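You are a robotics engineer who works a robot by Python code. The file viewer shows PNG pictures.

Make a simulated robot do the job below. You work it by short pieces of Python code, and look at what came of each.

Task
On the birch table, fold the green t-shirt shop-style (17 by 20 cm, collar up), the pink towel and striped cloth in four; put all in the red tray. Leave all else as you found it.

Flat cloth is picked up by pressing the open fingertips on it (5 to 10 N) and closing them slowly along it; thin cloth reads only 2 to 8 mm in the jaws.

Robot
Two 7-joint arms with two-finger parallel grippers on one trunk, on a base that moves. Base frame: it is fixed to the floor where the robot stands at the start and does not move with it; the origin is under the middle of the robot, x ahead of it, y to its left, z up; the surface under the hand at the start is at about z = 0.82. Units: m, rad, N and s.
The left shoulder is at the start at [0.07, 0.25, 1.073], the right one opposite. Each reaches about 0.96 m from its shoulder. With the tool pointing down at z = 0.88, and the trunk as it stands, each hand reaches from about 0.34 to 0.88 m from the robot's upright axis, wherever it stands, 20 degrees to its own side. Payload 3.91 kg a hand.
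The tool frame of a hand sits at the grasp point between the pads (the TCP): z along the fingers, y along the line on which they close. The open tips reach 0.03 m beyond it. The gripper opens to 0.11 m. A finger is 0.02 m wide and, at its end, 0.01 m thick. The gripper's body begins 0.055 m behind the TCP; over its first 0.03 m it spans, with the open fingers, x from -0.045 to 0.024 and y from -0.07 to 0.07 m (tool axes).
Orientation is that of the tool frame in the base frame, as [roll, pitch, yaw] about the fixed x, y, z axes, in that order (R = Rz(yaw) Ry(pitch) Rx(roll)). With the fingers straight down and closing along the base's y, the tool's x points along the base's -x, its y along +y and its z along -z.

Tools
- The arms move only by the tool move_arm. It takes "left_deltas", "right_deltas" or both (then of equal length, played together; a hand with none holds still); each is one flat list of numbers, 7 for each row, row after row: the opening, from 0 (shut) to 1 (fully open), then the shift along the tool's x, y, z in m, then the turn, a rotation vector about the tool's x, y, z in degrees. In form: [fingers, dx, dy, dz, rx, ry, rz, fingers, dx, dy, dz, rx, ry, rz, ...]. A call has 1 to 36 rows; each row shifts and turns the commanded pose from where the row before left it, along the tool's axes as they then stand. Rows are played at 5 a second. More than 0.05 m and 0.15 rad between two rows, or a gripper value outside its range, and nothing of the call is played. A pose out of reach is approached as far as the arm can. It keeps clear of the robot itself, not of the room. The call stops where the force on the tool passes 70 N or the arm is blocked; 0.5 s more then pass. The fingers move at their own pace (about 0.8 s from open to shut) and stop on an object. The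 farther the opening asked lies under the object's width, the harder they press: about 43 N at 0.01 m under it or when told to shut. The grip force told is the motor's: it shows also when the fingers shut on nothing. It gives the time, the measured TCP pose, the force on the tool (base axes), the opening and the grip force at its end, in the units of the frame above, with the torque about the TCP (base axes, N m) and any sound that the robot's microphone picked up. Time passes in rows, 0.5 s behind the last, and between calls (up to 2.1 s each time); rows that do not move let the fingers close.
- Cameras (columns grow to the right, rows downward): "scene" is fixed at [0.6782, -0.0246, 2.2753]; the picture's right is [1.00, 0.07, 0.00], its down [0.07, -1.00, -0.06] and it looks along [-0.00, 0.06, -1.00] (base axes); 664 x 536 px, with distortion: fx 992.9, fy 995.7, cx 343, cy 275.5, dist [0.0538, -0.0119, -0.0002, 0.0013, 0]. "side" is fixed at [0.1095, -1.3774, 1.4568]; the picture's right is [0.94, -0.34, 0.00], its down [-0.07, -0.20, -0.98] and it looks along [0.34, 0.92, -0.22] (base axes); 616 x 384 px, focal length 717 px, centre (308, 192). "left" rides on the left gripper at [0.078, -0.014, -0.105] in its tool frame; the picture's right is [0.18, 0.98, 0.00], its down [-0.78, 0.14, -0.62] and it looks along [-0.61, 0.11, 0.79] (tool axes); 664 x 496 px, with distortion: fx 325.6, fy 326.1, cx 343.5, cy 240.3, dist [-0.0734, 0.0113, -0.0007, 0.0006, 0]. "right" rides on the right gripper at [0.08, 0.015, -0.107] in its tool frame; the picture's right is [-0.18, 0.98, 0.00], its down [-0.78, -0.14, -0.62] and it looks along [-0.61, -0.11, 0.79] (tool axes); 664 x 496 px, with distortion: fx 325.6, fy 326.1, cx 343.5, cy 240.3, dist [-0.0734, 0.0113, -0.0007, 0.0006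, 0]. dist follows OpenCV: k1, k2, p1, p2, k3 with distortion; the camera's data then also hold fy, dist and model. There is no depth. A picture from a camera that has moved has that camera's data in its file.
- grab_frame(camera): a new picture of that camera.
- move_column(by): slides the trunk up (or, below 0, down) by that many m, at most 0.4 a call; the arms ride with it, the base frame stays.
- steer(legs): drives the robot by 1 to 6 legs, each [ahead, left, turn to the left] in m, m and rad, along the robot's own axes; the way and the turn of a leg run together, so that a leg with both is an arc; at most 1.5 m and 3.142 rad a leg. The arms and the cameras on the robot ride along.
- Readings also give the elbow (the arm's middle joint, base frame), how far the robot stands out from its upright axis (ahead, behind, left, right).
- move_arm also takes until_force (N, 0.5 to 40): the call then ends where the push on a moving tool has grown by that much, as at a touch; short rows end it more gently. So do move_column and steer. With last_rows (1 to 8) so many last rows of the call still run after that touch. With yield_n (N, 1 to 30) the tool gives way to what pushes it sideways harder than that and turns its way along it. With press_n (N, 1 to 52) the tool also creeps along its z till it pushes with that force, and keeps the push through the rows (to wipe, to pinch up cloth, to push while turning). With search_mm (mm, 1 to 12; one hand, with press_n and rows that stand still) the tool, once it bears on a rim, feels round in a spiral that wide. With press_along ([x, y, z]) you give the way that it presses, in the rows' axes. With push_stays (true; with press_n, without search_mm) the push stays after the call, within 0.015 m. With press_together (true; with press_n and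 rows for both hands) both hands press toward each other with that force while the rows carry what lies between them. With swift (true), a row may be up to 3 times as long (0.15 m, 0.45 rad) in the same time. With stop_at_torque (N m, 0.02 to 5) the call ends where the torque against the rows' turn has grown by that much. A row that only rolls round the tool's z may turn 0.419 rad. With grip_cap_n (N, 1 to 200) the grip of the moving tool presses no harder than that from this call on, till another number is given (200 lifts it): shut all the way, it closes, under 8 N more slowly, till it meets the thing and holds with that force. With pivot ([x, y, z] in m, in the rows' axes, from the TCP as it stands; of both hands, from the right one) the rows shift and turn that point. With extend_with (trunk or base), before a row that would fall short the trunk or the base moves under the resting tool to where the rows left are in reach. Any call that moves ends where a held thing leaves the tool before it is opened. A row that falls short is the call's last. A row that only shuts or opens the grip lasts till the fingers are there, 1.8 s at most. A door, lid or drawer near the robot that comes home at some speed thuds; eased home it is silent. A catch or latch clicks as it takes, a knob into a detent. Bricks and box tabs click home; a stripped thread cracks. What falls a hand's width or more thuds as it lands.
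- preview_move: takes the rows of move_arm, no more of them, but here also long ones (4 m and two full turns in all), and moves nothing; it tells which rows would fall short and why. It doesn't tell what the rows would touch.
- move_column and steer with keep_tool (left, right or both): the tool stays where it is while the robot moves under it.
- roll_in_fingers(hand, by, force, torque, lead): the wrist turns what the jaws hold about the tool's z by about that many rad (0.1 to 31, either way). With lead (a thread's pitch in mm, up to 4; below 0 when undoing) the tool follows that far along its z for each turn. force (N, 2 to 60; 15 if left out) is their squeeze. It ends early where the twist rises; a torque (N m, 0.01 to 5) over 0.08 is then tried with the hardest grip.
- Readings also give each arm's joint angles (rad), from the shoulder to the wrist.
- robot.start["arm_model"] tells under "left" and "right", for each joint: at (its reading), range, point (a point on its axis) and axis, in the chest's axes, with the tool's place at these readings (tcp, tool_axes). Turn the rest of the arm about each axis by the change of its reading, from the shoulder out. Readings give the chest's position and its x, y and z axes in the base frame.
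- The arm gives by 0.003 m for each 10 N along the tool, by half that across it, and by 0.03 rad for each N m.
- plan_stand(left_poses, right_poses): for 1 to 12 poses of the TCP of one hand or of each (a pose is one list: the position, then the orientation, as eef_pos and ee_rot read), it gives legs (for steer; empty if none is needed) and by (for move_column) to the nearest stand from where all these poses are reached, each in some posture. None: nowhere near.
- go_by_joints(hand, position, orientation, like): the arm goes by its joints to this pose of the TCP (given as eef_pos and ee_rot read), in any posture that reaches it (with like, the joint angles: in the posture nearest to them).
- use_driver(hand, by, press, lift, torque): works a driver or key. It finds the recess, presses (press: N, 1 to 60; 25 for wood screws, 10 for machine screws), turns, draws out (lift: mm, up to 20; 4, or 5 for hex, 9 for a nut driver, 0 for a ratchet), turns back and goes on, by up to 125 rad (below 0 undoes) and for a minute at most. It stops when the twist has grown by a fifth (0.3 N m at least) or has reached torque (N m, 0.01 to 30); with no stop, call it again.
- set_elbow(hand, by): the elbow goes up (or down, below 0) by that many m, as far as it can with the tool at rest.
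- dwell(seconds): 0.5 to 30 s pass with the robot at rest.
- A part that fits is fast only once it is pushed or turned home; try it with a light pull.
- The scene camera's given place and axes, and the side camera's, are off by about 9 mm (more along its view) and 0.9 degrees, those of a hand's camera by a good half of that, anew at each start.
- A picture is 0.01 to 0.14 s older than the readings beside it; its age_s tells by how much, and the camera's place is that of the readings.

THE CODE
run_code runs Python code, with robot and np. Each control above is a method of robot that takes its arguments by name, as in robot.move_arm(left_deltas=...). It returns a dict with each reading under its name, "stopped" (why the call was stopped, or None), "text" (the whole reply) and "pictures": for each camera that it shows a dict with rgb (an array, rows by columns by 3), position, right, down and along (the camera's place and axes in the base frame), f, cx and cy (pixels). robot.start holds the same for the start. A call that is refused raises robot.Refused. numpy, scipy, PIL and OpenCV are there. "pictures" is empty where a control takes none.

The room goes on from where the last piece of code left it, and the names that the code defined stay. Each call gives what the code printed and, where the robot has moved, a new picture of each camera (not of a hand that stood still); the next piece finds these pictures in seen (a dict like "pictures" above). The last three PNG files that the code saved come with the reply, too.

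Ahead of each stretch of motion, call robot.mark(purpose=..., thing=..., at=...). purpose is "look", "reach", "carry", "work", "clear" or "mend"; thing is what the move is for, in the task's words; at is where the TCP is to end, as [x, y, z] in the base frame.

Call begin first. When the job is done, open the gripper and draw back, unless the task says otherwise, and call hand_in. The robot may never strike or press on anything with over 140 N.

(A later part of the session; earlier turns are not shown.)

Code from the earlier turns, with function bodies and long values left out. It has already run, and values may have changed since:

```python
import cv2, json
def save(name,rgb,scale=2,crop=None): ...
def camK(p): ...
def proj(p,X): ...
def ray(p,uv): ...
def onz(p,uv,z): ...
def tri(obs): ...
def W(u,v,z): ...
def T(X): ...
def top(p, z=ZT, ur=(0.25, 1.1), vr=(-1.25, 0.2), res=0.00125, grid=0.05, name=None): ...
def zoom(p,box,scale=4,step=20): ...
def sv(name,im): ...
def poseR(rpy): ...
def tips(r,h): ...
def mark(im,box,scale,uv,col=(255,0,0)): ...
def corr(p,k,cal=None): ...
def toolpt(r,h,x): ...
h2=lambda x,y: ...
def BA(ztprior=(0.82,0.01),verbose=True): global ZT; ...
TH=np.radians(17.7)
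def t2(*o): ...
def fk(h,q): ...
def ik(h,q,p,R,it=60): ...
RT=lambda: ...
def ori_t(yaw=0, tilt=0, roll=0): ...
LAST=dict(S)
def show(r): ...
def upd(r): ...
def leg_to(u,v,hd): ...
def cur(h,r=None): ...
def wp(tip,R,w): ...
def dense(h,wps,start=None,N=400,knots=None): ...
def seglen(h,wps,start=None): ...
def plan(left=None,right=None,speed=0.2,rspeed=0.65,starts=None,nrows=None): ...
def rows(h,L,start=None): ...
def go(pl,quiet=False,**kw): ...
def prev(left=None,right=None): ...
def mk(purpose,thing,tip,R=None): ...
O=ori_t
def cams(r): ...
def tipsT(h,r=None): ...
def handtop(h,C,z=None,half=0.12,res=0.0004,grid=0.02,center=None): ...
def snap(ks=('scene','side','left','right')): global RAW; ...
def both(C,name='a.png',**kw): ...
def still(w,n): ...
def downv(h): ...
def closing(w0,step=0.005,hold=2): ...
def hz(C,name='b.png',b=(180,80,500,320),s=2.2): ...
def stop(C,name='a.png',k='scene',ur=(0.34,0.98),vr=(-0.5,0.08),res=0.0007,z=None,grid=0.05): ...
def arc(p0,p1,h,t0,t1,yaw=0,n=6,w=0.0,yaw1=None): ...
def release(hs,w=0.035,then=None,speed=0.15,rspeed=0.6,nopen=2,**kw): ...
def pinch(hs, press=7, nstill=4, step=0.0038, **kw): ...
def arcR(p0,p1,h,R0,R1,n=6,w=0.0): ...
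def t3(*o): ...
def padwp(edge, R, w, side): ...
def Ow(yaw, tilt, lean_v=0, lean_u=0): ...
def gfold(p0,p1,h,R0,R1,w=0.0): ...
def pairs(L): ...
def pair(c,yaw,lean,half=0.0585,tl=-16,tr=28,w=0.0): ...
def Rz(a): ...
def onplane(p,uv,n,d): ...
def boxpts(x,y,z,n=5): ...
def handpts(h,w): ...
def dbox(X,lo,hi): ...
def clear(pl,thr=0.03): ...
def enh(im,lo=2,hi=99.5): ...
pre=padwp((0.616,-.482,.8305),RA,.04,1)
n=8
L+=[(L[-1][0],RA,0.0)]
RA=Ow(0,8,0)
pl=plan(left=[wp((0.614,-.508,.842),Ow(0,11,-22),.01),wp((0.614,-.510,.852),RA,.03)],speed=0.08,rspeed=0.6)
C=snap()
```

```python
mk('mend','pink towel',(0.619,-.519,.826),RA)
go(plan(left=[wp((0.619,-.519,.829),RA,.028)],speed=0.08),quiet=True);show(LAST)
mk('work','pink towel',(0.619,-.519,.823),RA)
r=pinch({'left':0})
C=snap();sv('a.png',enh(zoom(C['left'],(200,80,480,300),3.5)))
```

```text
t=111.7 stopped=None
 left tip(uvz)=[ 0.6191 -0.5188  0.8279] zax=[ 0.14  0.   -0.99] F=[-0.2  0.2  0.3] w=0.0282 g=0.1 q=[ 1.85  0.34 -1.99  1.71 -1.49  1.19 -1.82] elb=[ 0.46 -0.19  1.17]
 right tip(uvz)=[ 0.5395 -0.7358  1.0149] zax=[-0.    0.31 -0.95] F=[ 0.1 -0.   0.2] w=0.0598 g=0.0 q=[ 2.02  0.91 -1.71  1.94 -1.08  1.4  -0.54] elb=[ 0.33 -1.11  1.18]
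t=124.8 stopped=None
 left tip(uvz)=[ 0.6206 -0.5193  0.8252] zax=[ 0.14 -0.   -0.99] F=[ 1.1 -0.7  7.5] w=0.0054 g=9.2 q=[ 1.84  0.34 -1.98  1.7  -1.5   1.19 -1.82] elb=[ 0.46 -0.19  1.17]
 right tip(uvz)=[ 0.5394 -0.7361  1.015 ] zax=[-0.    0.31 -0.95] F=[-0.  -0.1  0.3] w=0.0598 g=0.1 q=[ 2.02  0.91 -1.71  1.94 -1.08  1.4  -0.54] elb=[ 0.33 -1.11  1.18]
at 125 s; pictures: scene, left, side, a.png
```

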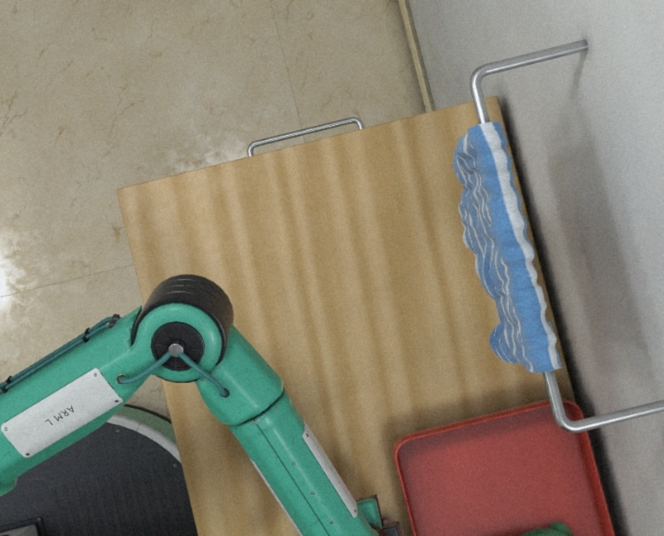

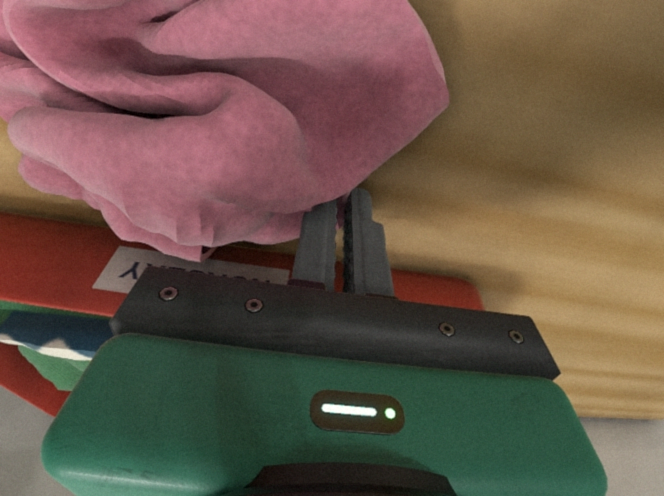

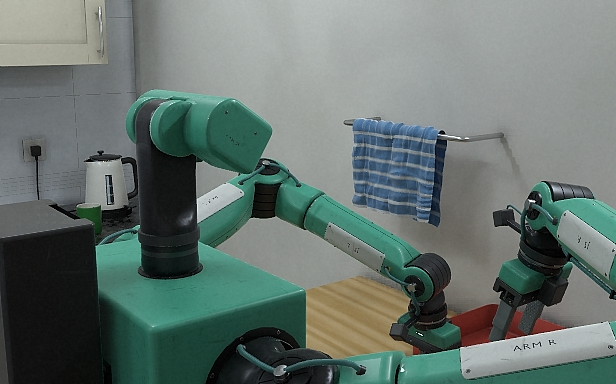

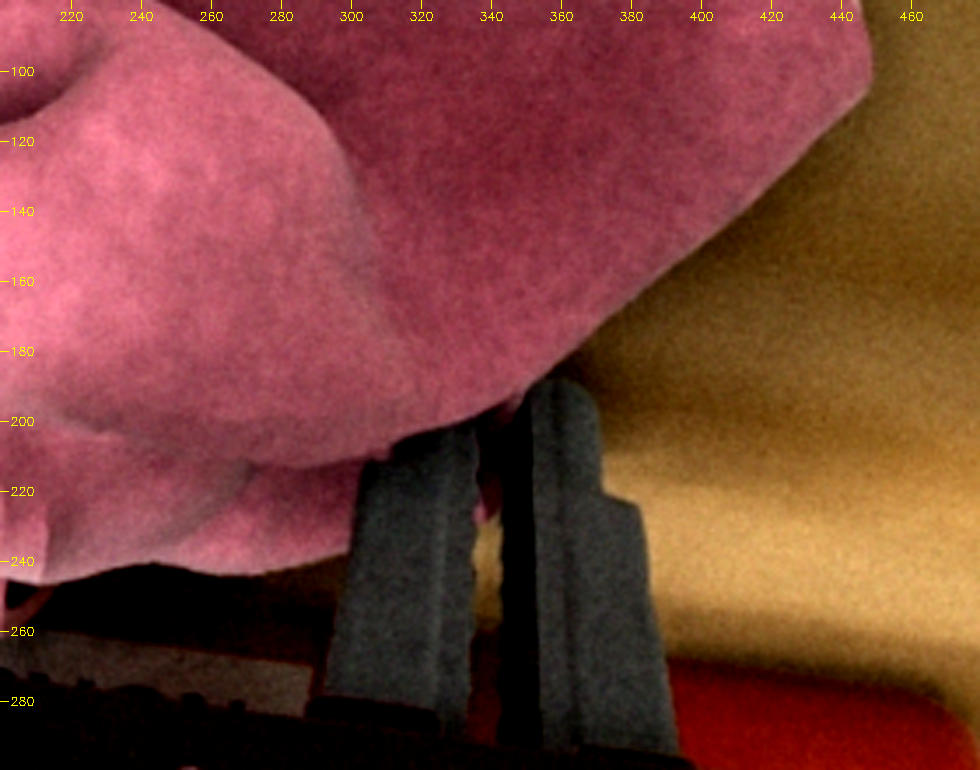

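```python
RH=O(-90,-90);print(RH)
pl=plan(left=[wp((0.60,-.52,.93),Ow(15,5,0,5),0),wp((0.575,-.49,1.15),Ow(60,-5,0,15),0),wp((0.57,-.45,1.32),Ow(90,-15,0,20),0)],
        right=[wp((0.545,-.745,1.03),O(-90,-35),.06),wp((0.56,-.72,1.05),O(-90,-70),.06),wp((0.57,-.66,1.05),RH,.06)],speed=0.18,rspeed=0.6)
prev(**pl);clear(pl)
mk('carry','pink towel',pl['left'][-1][0],pl['left'][-1][1])
r=go(pl)
```

```text
[[-0.  1. -0.]
 [ 0.  0.  1.]
 [ 1.  0. -0.]]
every row is in reach
left {}
right {}
hands 0.126 0
rows 16
t=128.5 stopped=None
 left tip(uvz)=[ 0.5712 -0.45    1.3177] zax=[ 0.33 -0.26 -0.91] F=[-0.3  0.1 -0.4] w=0.0051 g=7.5 q=[ 2.5   0.54 -1.72  1.44 -0.93  1.58 -0.64] elb=[ 0.3  -0.12  1.36]
 right tip(uvz)=[ 0.5701 -0.6591  1.0502] zax=[0. 1. 0.] F=[-1.  -0.4  1.1] w=0.0598 g=0.1 q=[ 1.33  1.04 -1.32  1.91 -0.19  0.72 -1.46] elb=[ 0.31 -1.14  1.02]
 err left [ 1.2 -0.  -2.3] 0.2
 err right [0.1 0.9 0.2] 0.2
["left joints allow a turn about the tool's z of: [2.443, -4.014]", "right joints allow a turn about the tool's z of: [5.236, -2.269]"]
at 129 s; pictures: scene, right, left, side
```

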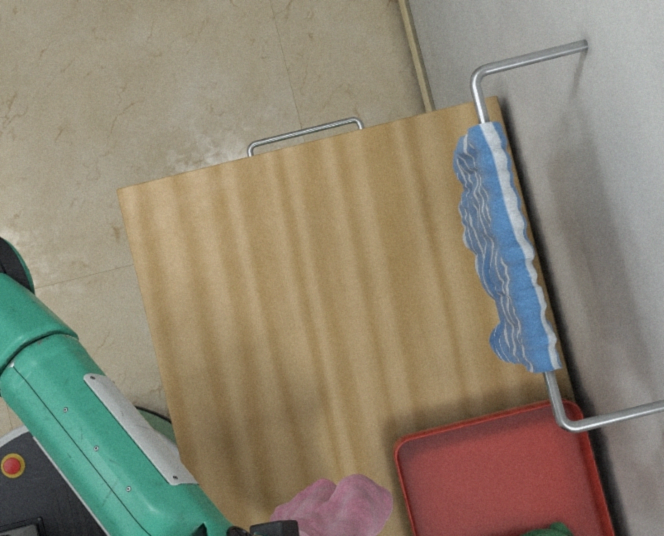

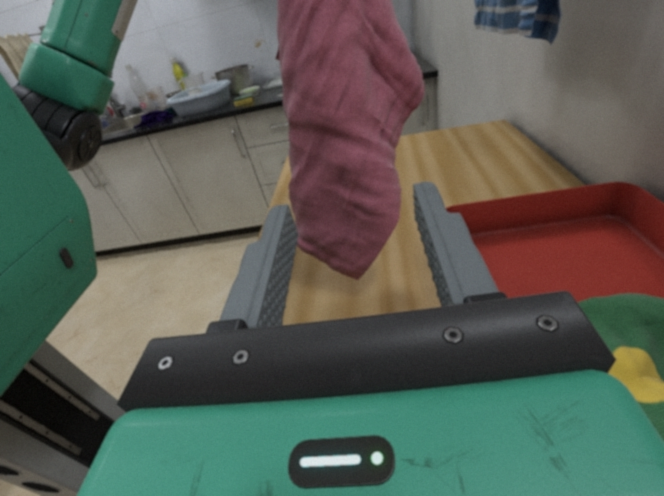

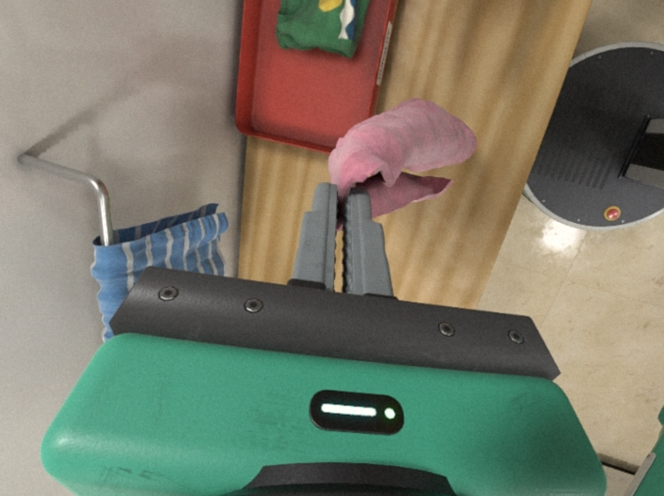

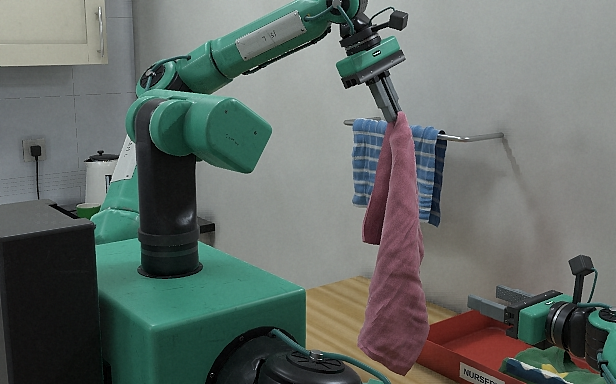

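```python
C=snap();CH=dict(C)
sv('a.png',zoom(C['side'],(330,90,460,384),4))
sv('b.png',enh(zoom(C['left'],(310,80,500,250),5)))
sv('c.png',np.hstack([enh(zoom(C['right'],(250,0,450,300),3)),cv2.resize(zoom(C['scene'],(255,456,415,536),5),(900,450)).repeat(2,0)[:900]]))
```

```text
at 131 s; pictures: a.png, b.png, c.png
```

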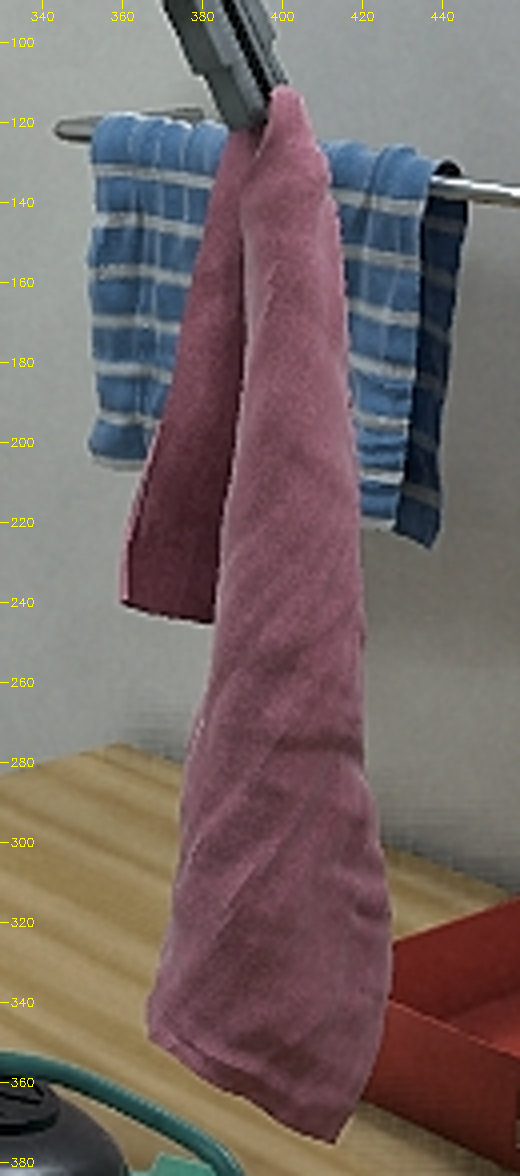

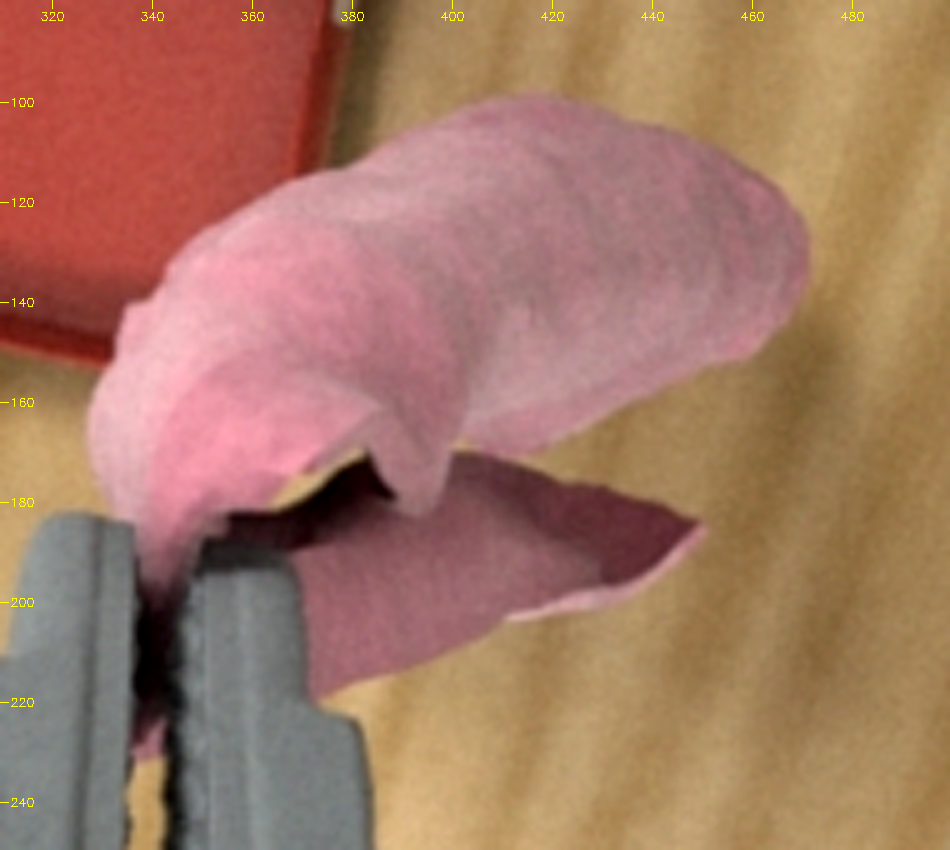

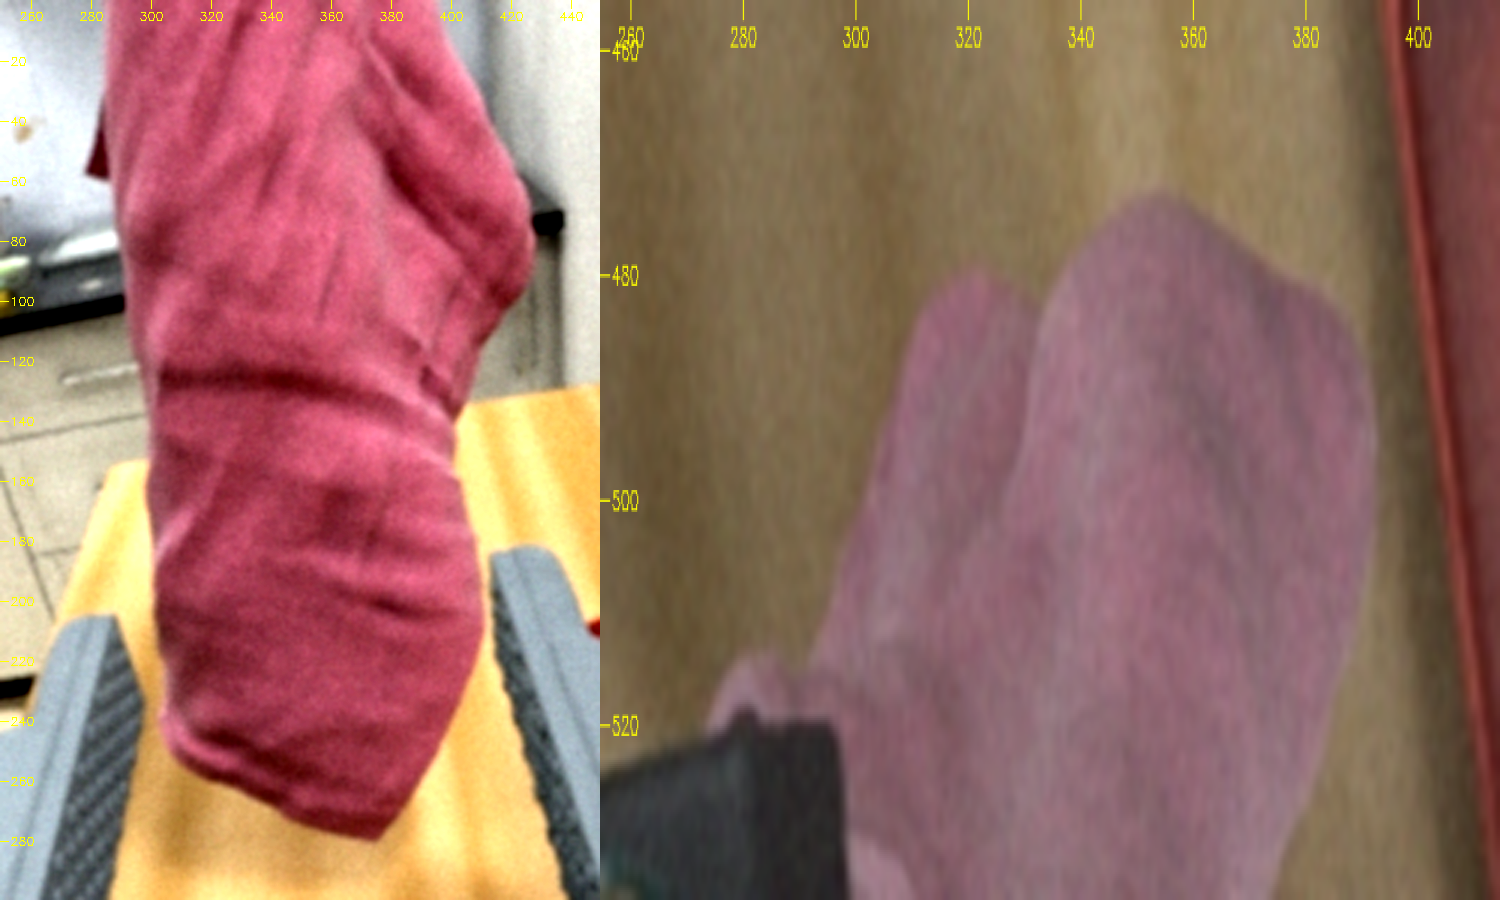

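```python
show(LAST)
C=snap();CH=dict(C)
sv('a.png',zoom(C['side'],(330,90,460,384),4))
sv('b.png',np.hstack([enh(zoom(C['left'],(310,80,500,260),4)),enh(zoom(C['right'],(250,0,450,300),2.4))]))
print('high corner',t3(('side',[360,240]),('left',[450,184]),('right',[277,58])))
print('lowest',t3(('side',[412,375]),('right',[374,279])))
print('bottom left',t3(('side',[366,348]),('right',[305,246])))
```

```text
t=128.5 stopped=None
 left tip(uvz)=[ 0.5712 -0.45    1.3177] zax=[ 0.33 -0.26 -0.91] F=[-0.3  0.1 -0.4] w=0.0051 g=7.5 q=[ 2.5   0.54 -1.72  1.44 -0.93  1.58 -0.64] elb=[ 0.3  -0.12  1.36]
 right tip(uvz)=[ 0.5701 -0.6591  1.0502] zax=[0. 1. 0.] F=[-1.  -0.4  1.1] w=0.0598 g=0.1 q=[ 1.33  1.04 -1.32  1.91 -0.19  0.72 -1.46] elb=[ 0.31 -1.14  1.02]
high corner (array([ 0.5082, -0.4383,  1.0998]), array([0.0016, 0.0012, 0.0013]))
lowest (array([ 0.5689, -0.5132,  0.8543]), array([0.0013, 0.0013]))
bottom left (array([ 0.4909, -0.4813,  0.9076]), array([0.0087, 0.0087]))
at 133 s; pictures: a.png, b.png
```

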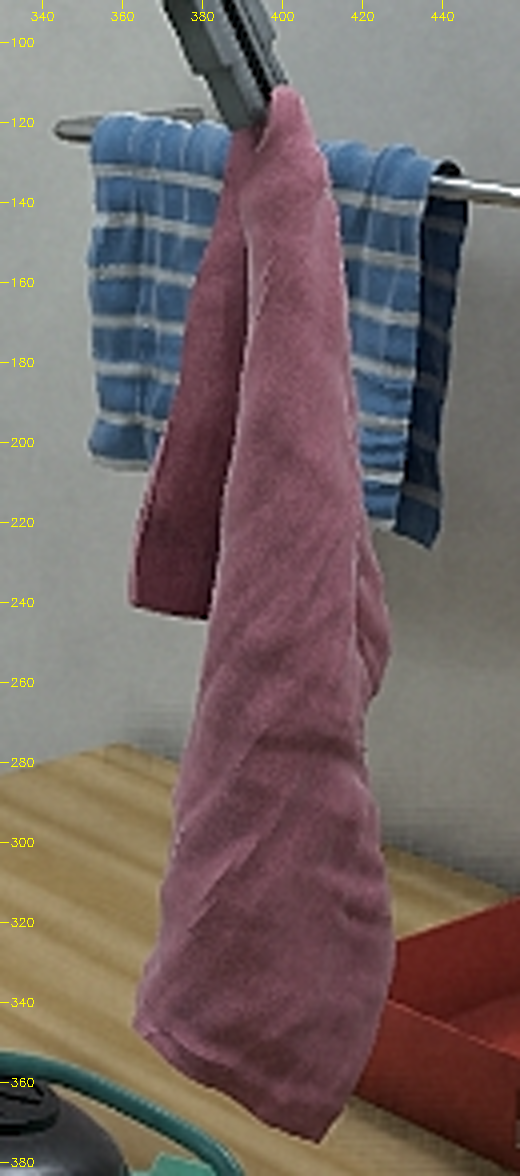

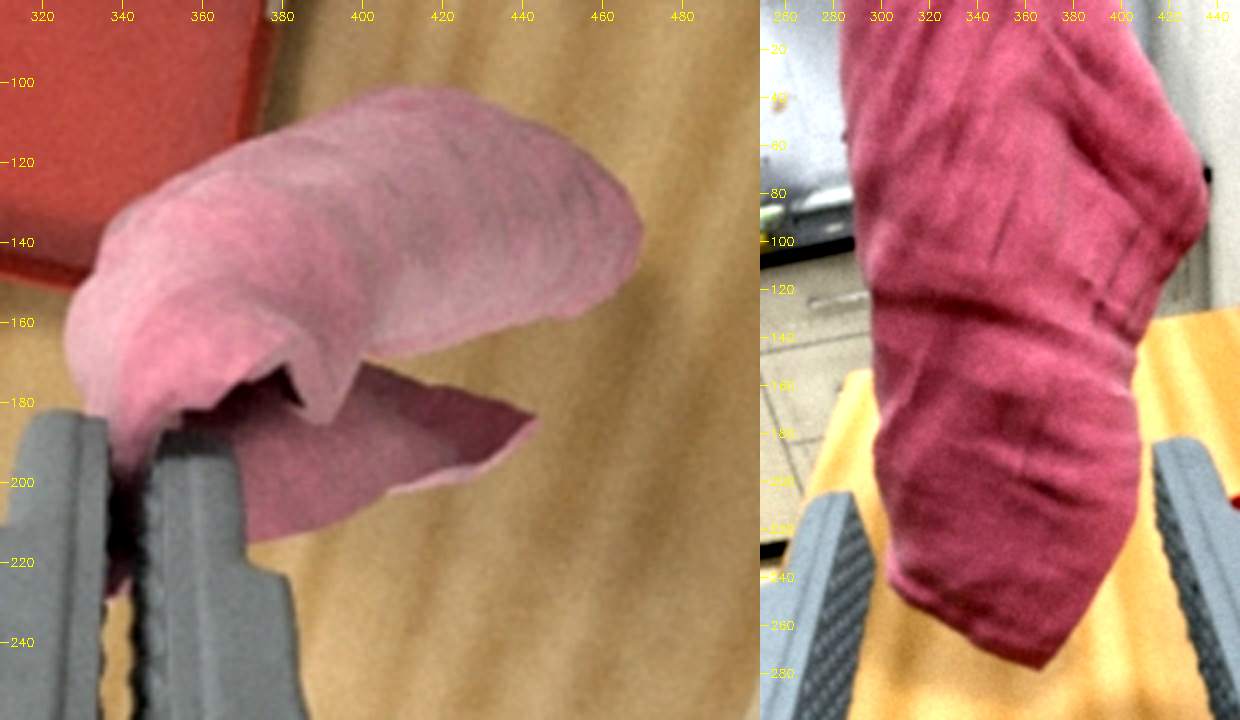

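```python
leg=leg_to(0.025,-0.38,TH);print(leg)
mk('carry','pink towel',(0.57,-.272,1.318),cur('left')[1])
r=upd(robot.steer(legs=[leg]));show(r)
x,y,t=r['robot x, y, heading'];print(T([x,y,0]),np.degrees(t))
RL3=Rz(170)@O(0,0);RL3=Ow(170,0,-12,18)
pl=plan(left=[wp((0.555,-.255,1.37),RL3,0)],right=[wp((0.575,-.47,1.03),O(-90,-90),.05)],speed=0.15,rspeed=0.55)
prev(**pl)
mk('carry','pink towel',pl['left'][-1][0],RL3)
r=go(pl)
```

```text
[0.003676950890979641, 0.17829614031793783, -0.011076722397003691]
t=135.5 stopped=None
 left tip(uvz)=[ 0.5767 -0.2801  1.3175] zax=[ 0.33 -0.26 -0.91] F=[-0.3  0.1 -0.4] w=0.0051 g=6.9 q=[ 2.5   0.54 -1.72  1.44 -0.93  1.58 -0.64] elb=[0.31 0.05 1.36]
 right tip(uvz)=[ 0.5736 -0.4898  1.05  ] zax=[0.01 1.   0.  ] F=[-0.5 -0.6  1.4] w=0.0598 g=0.1 q=[ 1.33  1.04 -1.32  1.91 -0.19  0.72 -1.46] elb=[ 0.31 -0.97  1.03]
[ 0.0282 -0.3802  0.    ] 17.58980431051627
every row is in reach
rows 15
t=139.7 stopped=None
 left tip(uvz)=[ 0.5541 -0.2541  1.37  ] zax=[ 0.3  -0.21 -0.93] F=[-0.1  0.1 -0.4] w=0.0048 g=6.1 q=[ 2.71  0.47 -1.95  1.3  -0.74  1.65  0.62] elb=[0.26 0.03 1.4 ]
 right tip(uvz)=[ 0.5746 -0.4697  1.0301] zax=[0. 1. 0.] F=[-0.8 -0.4  1.5] w=0.0506 g=0.1 q=[ 1.29  1.   -1.32  1.9  -0.2   0.7  -1.49] elb=[ 0.32 -0.96  1.01]
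 err left [-0.9  0.9  0. ] 0.3
 err right [-0.4  0.3  0.1] 0.3
["left joints allow a turn about the tool's z of: [3.84, -2.618]", "right joints allow a turn about the tool's z of: [5.236, -2.269]"]
at 140 s; pictures: scene, right, left, side
```

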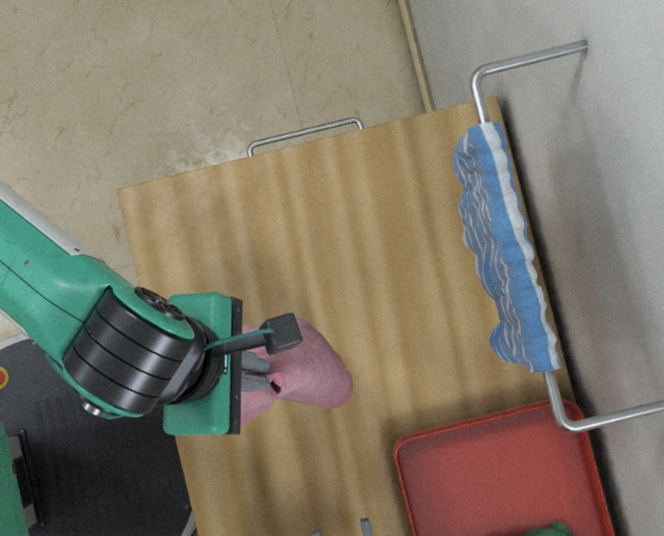

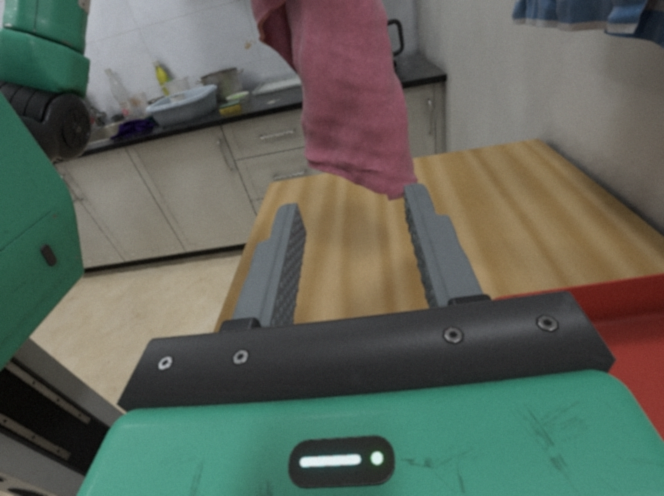

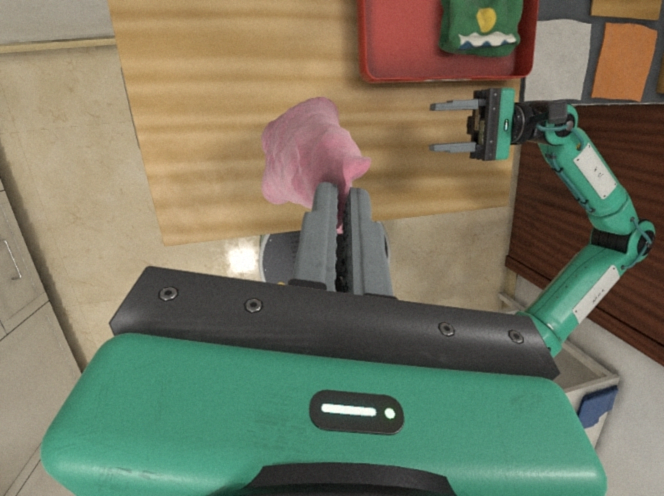

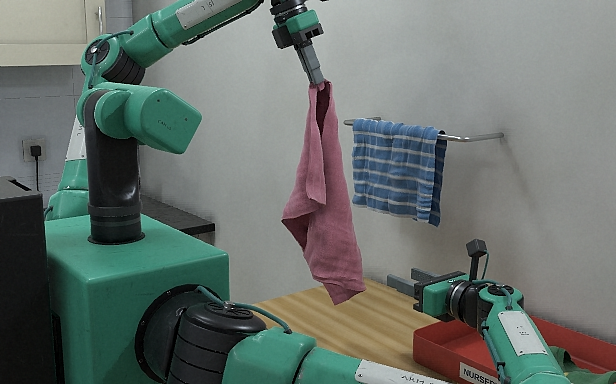

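```python
C=snap();C=snap();CH2=dict(C)
sv('a.png',enh(zoom(C['side'],(260,70,400,320),4.5)))
sv('b.png',enh(zoom(C['right'],(230,0,450,220),4.5)))
sv('c.png',np.hstack([enh(zoom(C['left'],(245,85,395,235),4)),enh(zoom(C['scene'],(225,290,375,440),4))]))
```

```text
at 142 s; pictures: a.png, b.png, c.png
```

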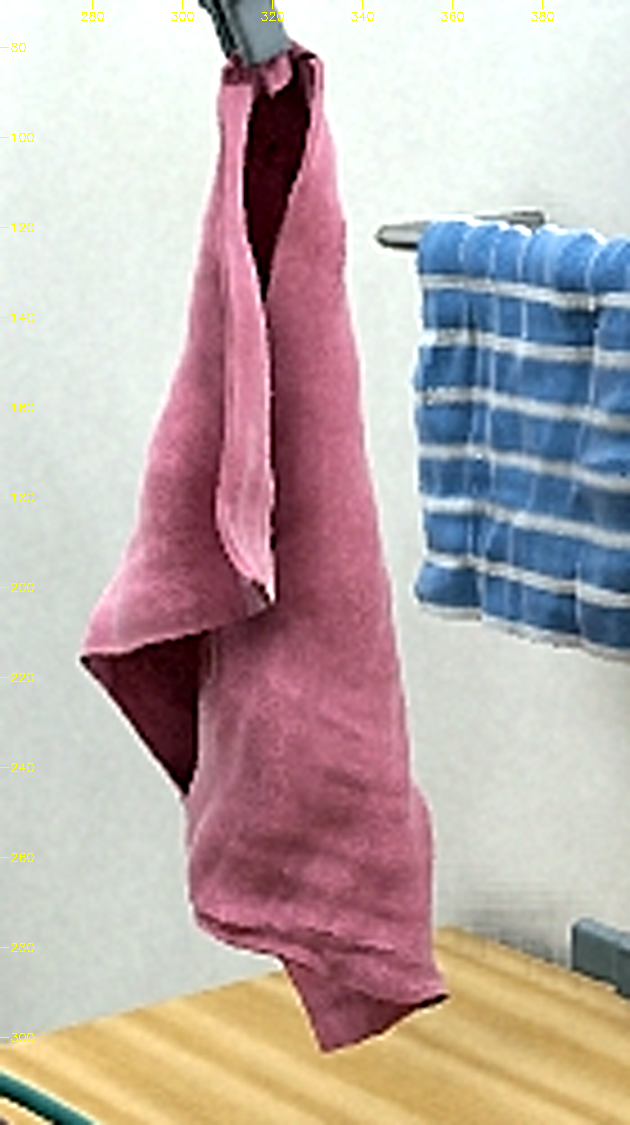

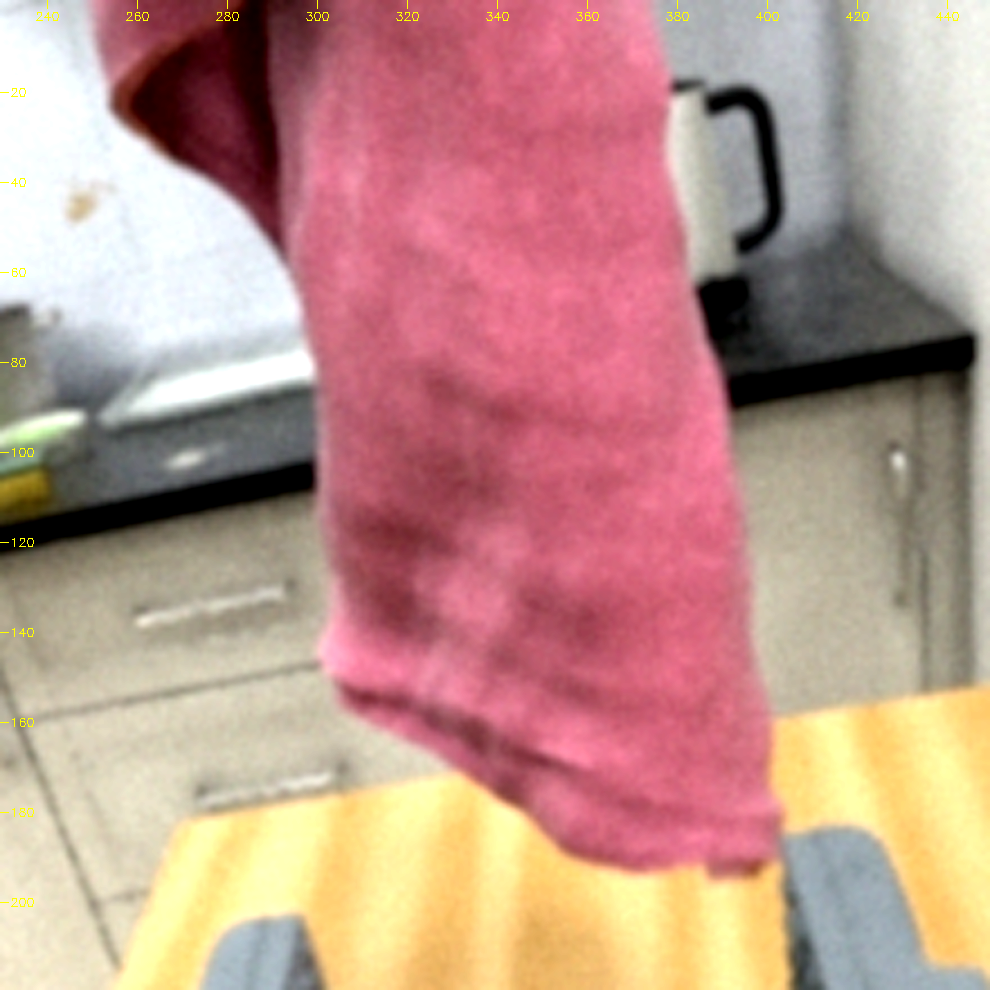

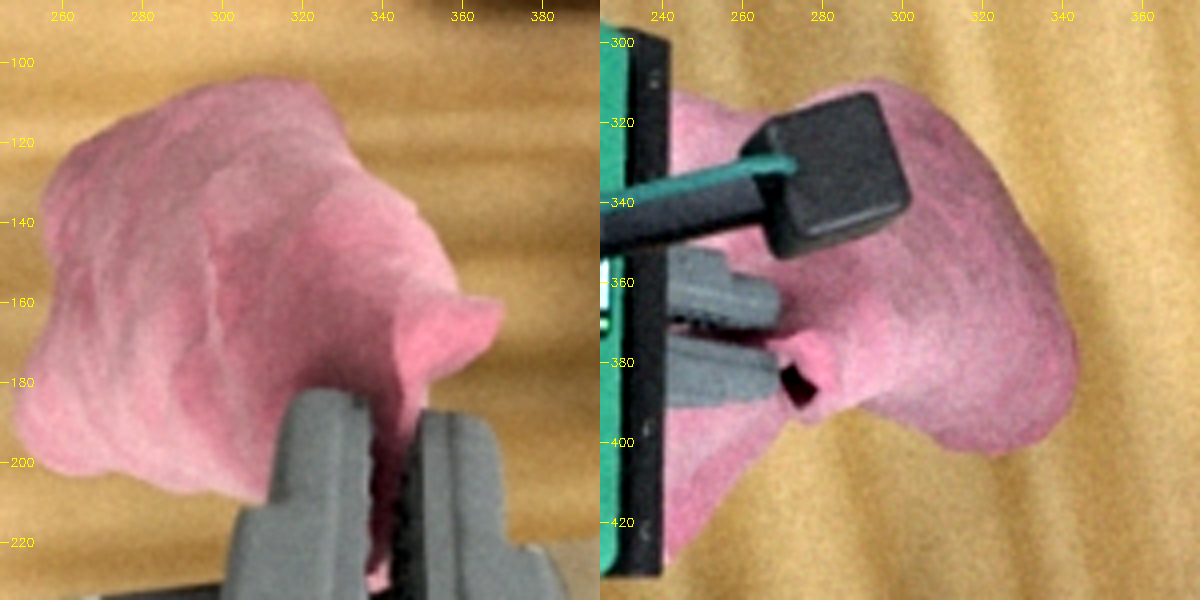

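```python
print('corner',t3(('side',[302.5,273]),('right',[303,153])))
print('fold',t3(('side',[358,291]),('right',[401,189])))
print('fold2',t3(('side',[358,291]),('right',[360,191])))
print('lowest',t3(('side',[332,303]),('right',[390,194])))
print('lobe',t3(('side',[277,215]),('right',[254,22])))
def epi(k1,uv,k2,ds):
    c,v=ray(C[k1],uv);X=c+v*np.array(ds)[:,None];return np.c_[T(X),proj(C[k2],X)]
print(epi('side',[302.5,273],'right',np.arange(1.36,1.56,0.02)))
print(epi('side',[358,291],'right',np.arange(1.36,1.56,0.02)))
print(epi('side',[322,283],'right',np.arange(1.36,1.56,0.02)))
```

```text
corner (array([ 0.5168, -0.2582,  0.9861]), array([0.0037, 0.0037]))
fold (array([ 0.6156, -0.3132,  0.9464]), array([0.0011, 0.0011]))
fold2 (array([ 0.576 , -0.3552,  0.9711]), array([0.0046, 0.0046]))
lowest (array([ 0.6084, -0.2395,  0.8996]), array([0.0008, 0.0008]))
lobe (array([ 0.4911, -0.2091,  1.1089]), array([0.0049, 0.0049]))
[[  0.468   -0.3209   1.0168 236.6679 154.5814]
 [  0.4795  -0.3059   1.0104 254.1916 152.3095]
 [  0.491   -0.2908   1.004  270.2543 150.263 ]
 [  0.5025  -0.2758   0.9976 285.0163 148.4126]
 [  0.514   -0.2607   0.9911 298.6175 146.7336]
 [  0.5255  -0.2456   0.9847 311.1804 145.2047]
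 [  0.537   -0.2306   0.9783 322.812  143.8079]
 [  0.5485  -0.2155   0.9719 333.6062 142.5279]
 [  0.56    -0.2005   0.9655 343.6458 141.3514]
 [  0.5715  -0.1854   0.959  353.0032 140.2668]]
[[  0.5415  -0.396    0.986  316.1946 213.5388]
 [  0.5541  -0.3821   0.9791 334.4023 208.7047]
 [  0.5667  -0.3681   0.9723 350.8015 204.3639]
 [  0.5792  -0.3542   0.9654 365.6321 200.4491]
 [  0.5918  -0.3402   0.9585 379.0962 196.9039]
 [  0.6044  -0.3262   0.9516 391.3651 193.6808]
 [  0.6169  -0.3123   0.9448 402.5839 190.7396]
 [  0.6295  -0.2983   0.9379 412.8765 188.0463]
 [  0.6421  -0.2844   0.931  422.3488 185.572 ]
 [  0.6547  -0.2704   0.9242 431.0919 183.2918]]
[[  0.4931  -0.3484   0.9991 262.6283 180.4264]
 [  0.505   -0.3338   0.9925 280.2957 177.239 ]
 [  0.5168  -0.3191   0.9858 296.4125 174.3589]
 [  0.5287  -0.3045   0.9791 311.1587 171.747 ]
 [  0.5406  -0.2898   0.9724 324.6899 169.3698]
 [  0.5524  -0.2752   0.9657 337.1409 167.1987]
 [  0.5643  -0.2605   0.9591 348.6288 165.2095]
 [  0.5761  -0.2459   0.9524 359.2554 163.3813]
 [  0.588   -0.2312   0.9457 369.1096 161.6963]
 [  0.5999  -0.2166   0.939  378.2689 160.1388]]
at 142 s; pictures: none, as the robot has not moved
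```

```python
def Hz(az,pitch=0):
    # level hand, camera on top, fingers toward azimuth az (0=+u, 90=+v), pitch>0: fingers point down
    return O(az-180,-90+pitch)
print(Hz(90)-O(-90,-90))
RL3=Ow(280,0,-12,16)
pl=plan(left=[wp((0.578,-.252,1.375),Ow(225,0,-12,17),0),wp((0.60,-.25,1.38),RL3,0)],right=[wp((0.56,-.44,1.015),Hz(75),.05),wp((0.545,-.40,1.005),Hz(60),.05)],speed=0.15,rspeed=0.5)
prev(**pl)
mk('reach','pink towel',pl['right'][-1][0],Hz(60))
r=go(pl)
```

```text
[[0. 0. 0.]
 [0. 0. 0.]
 [0. 0. 0.]]
every row is in reach
rows 21
t=149.3 stopped=None
 left tip(uvz)=[ 0.6006 -0.2496  1.3799] zax=[ 0.27 -0.2  -0.94] F=[-0.3  0.1 -0.4] w=0.0048 g=5.7 q=[ 2.69  0.35 -2.1   1.08 -0.64  1.68  2.39] elb=[ 0.27 -0.01  1.41]
 right tip(uvz)=[ 0.5453 -0.3996  1.0035] zax=[ 0.5   0.86 -0.  ] F=[-0.5  0.3  1.4] w=0.0506 g=0.0 q=[ 1.36  0.95 -1.56  2.32 -0.29 -0.33 -1.48] elb=[ 0.34 -0.95  1.02]
 err left [ 0.6  0.4 -0.1] 0.2
 err right [ 0.3  0.4 -1.5] 0.2
["left joints allow a turn about the tool's z of: [5.585, -0.698]", "right joints allow a turn about the tool's z of: [6.283, -2.618]"]
at 149 s; pictures: scene, right, left, side
```

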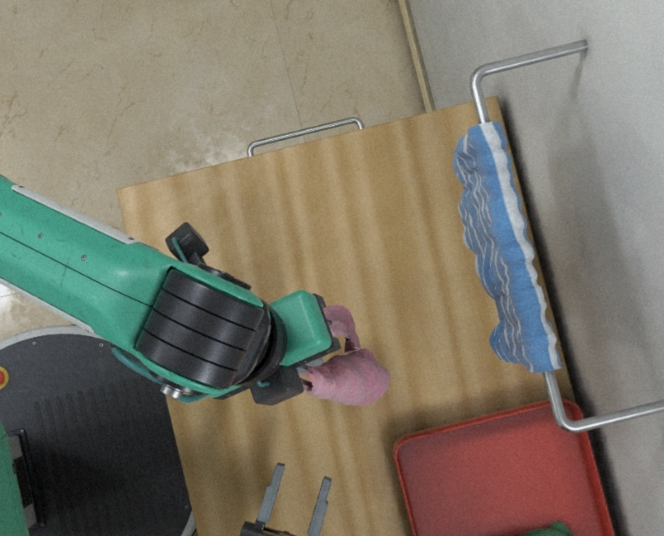

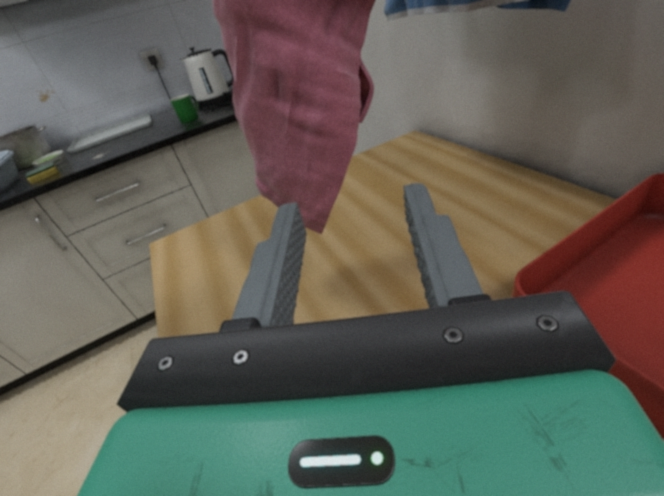

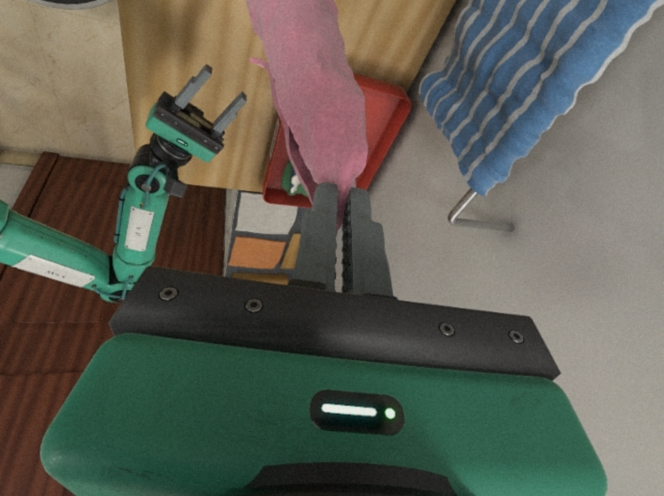

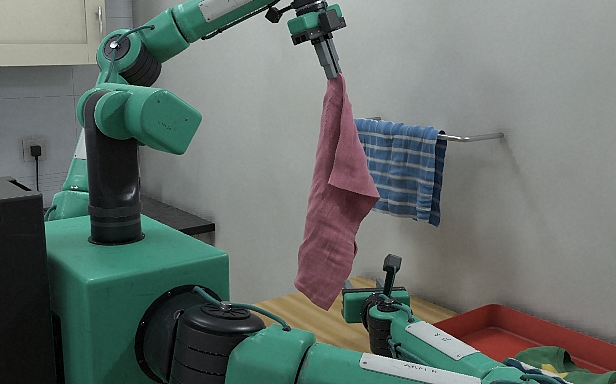

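```python
C=snap();CH3=dict(C)
sv('a.png',enh(zoom(C['side'],(270,70,420,320),4.5)))
sv('b.png',enh(zoom(C['right'],(200,0,500,260),3.5)))
sv('c.png',np.hstack([enh(zoom(C['left'],(245,60,445,260),3)),enh(zoom(C['scene'],(235,290,435,490),3))]))
```

```text
at 152 s; pictures: a.png, b.png, c.png
```

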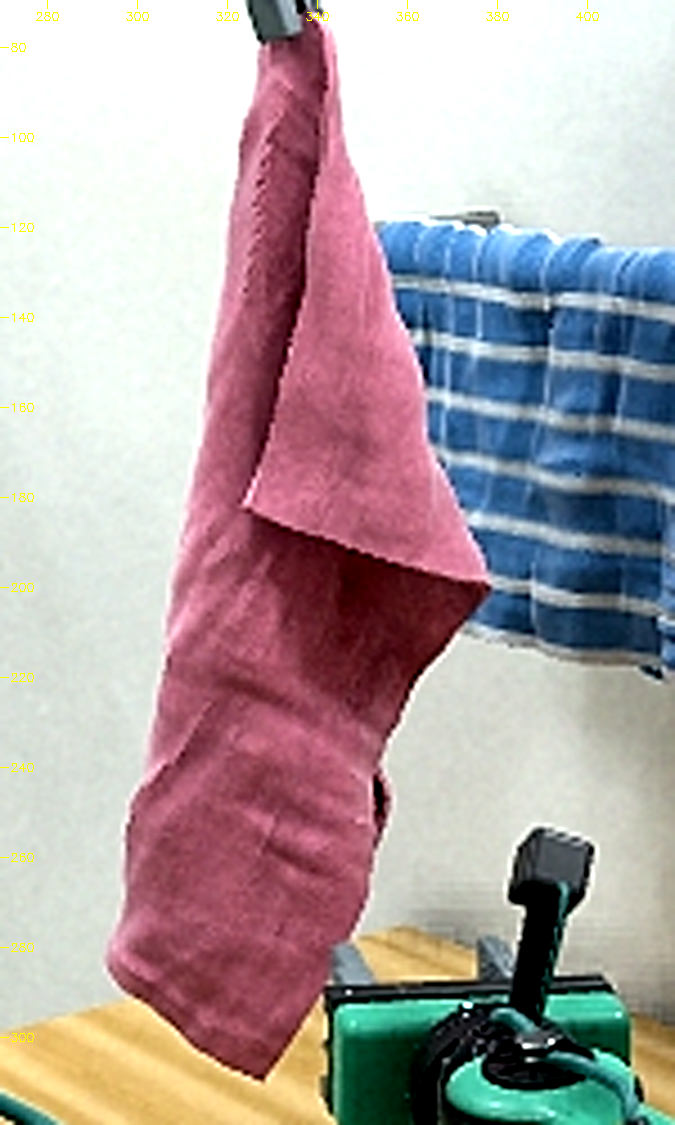

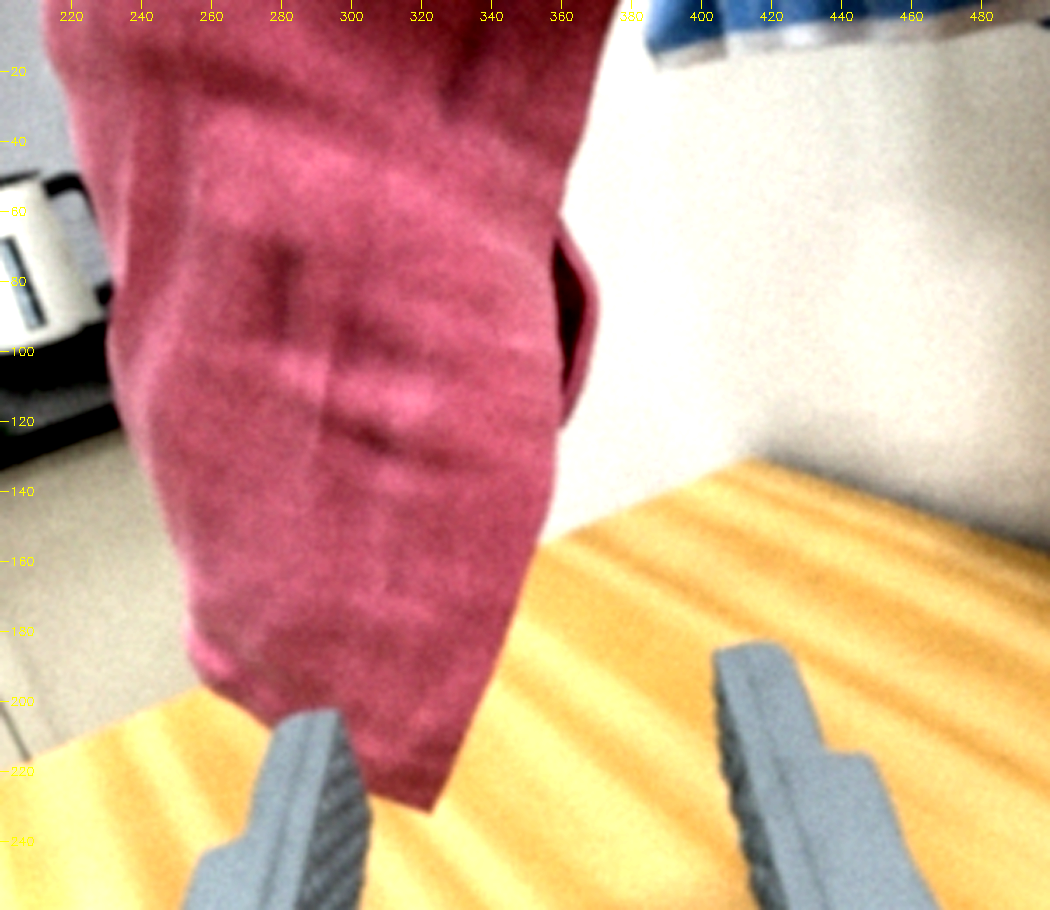

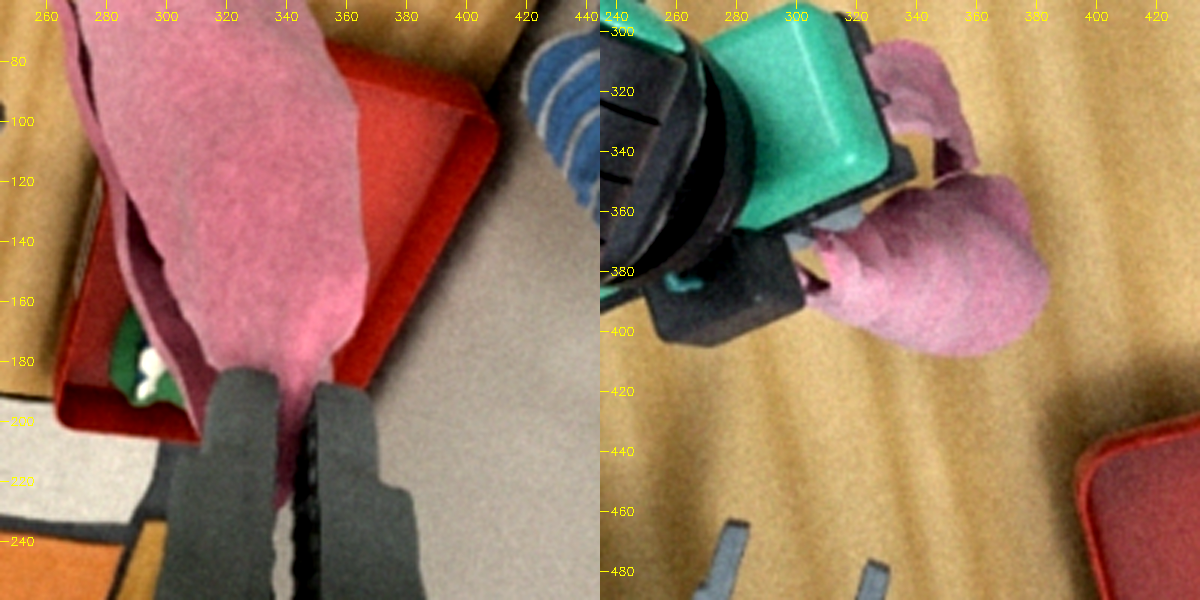

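```python
C=snap();CH3=dict(C)
sv('a.png',enh(zoom(C['left'],(220,0,400,220),4.5)))
sv('b.png',enh(zoom(C['side'],(290,70,400,230),6)))
print('corner',t3(('side',[324,182]),('left',[251,61])))
print('lobe',t3(('side',[378,200]),('scene',[380,395])))
print(epi('side',[324,182],'left',np.arange(1.30,1.46,0.02)))
print(epi('side',[345,191],'scene',np.arange(1.30,1.46,0.02)))
```

```text
corner (array([ 0.561 , -0.2789,  1.1754]), array([0.0058, 0.0058]))
lobe (array([ 0.6612, -0.3195,  1.1303]), array([0., 0.]))
[[  0.4906  -0.3566   1.1947 161.8638 126.1036]
 [  0.503   -0.3414   1.1908 175.8637 112.4247]
 [  0.5154  -0.3262   1.1868 190.3484  98.4245]
 [  0.5277  -0.311    1.1828 205.3186  84.1153]
 [  0.5401  -0.2958   1.1788 220.7719  69.5125]
 [  0.5525  -0.2806   1.1748 236.7024  54.6339]
 [  0.5648  -0.2654   1.1709 253.1004  39.5   ]
 [  0.5772  -0.2502   1.1669 269.9525  24.1336]]
[[  0.5177  -0.3836   1.179  268.1574 487.3212]
 [  0.5305  -0.3689   1.1748 276.6461 470.5556]
 [  0.5433  -0.3541   1.1705 285.049  453.9635]
 [  0.5561  -0.3393   1.1663 293.3681 437.5407]
 [  0.5689  -0.3245   1.1621 301.6055 421.2829]
 [  0.5817  -0.3097   1.1579 309.7632 405.1861]
 [  0.5944  -0.2949   1.1537 317.8432 389.2463]
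 [  0.6072  -0.2801   1.1494 325.8474 373.4597]]
at 152 s; pictures: a.png, b.png
```

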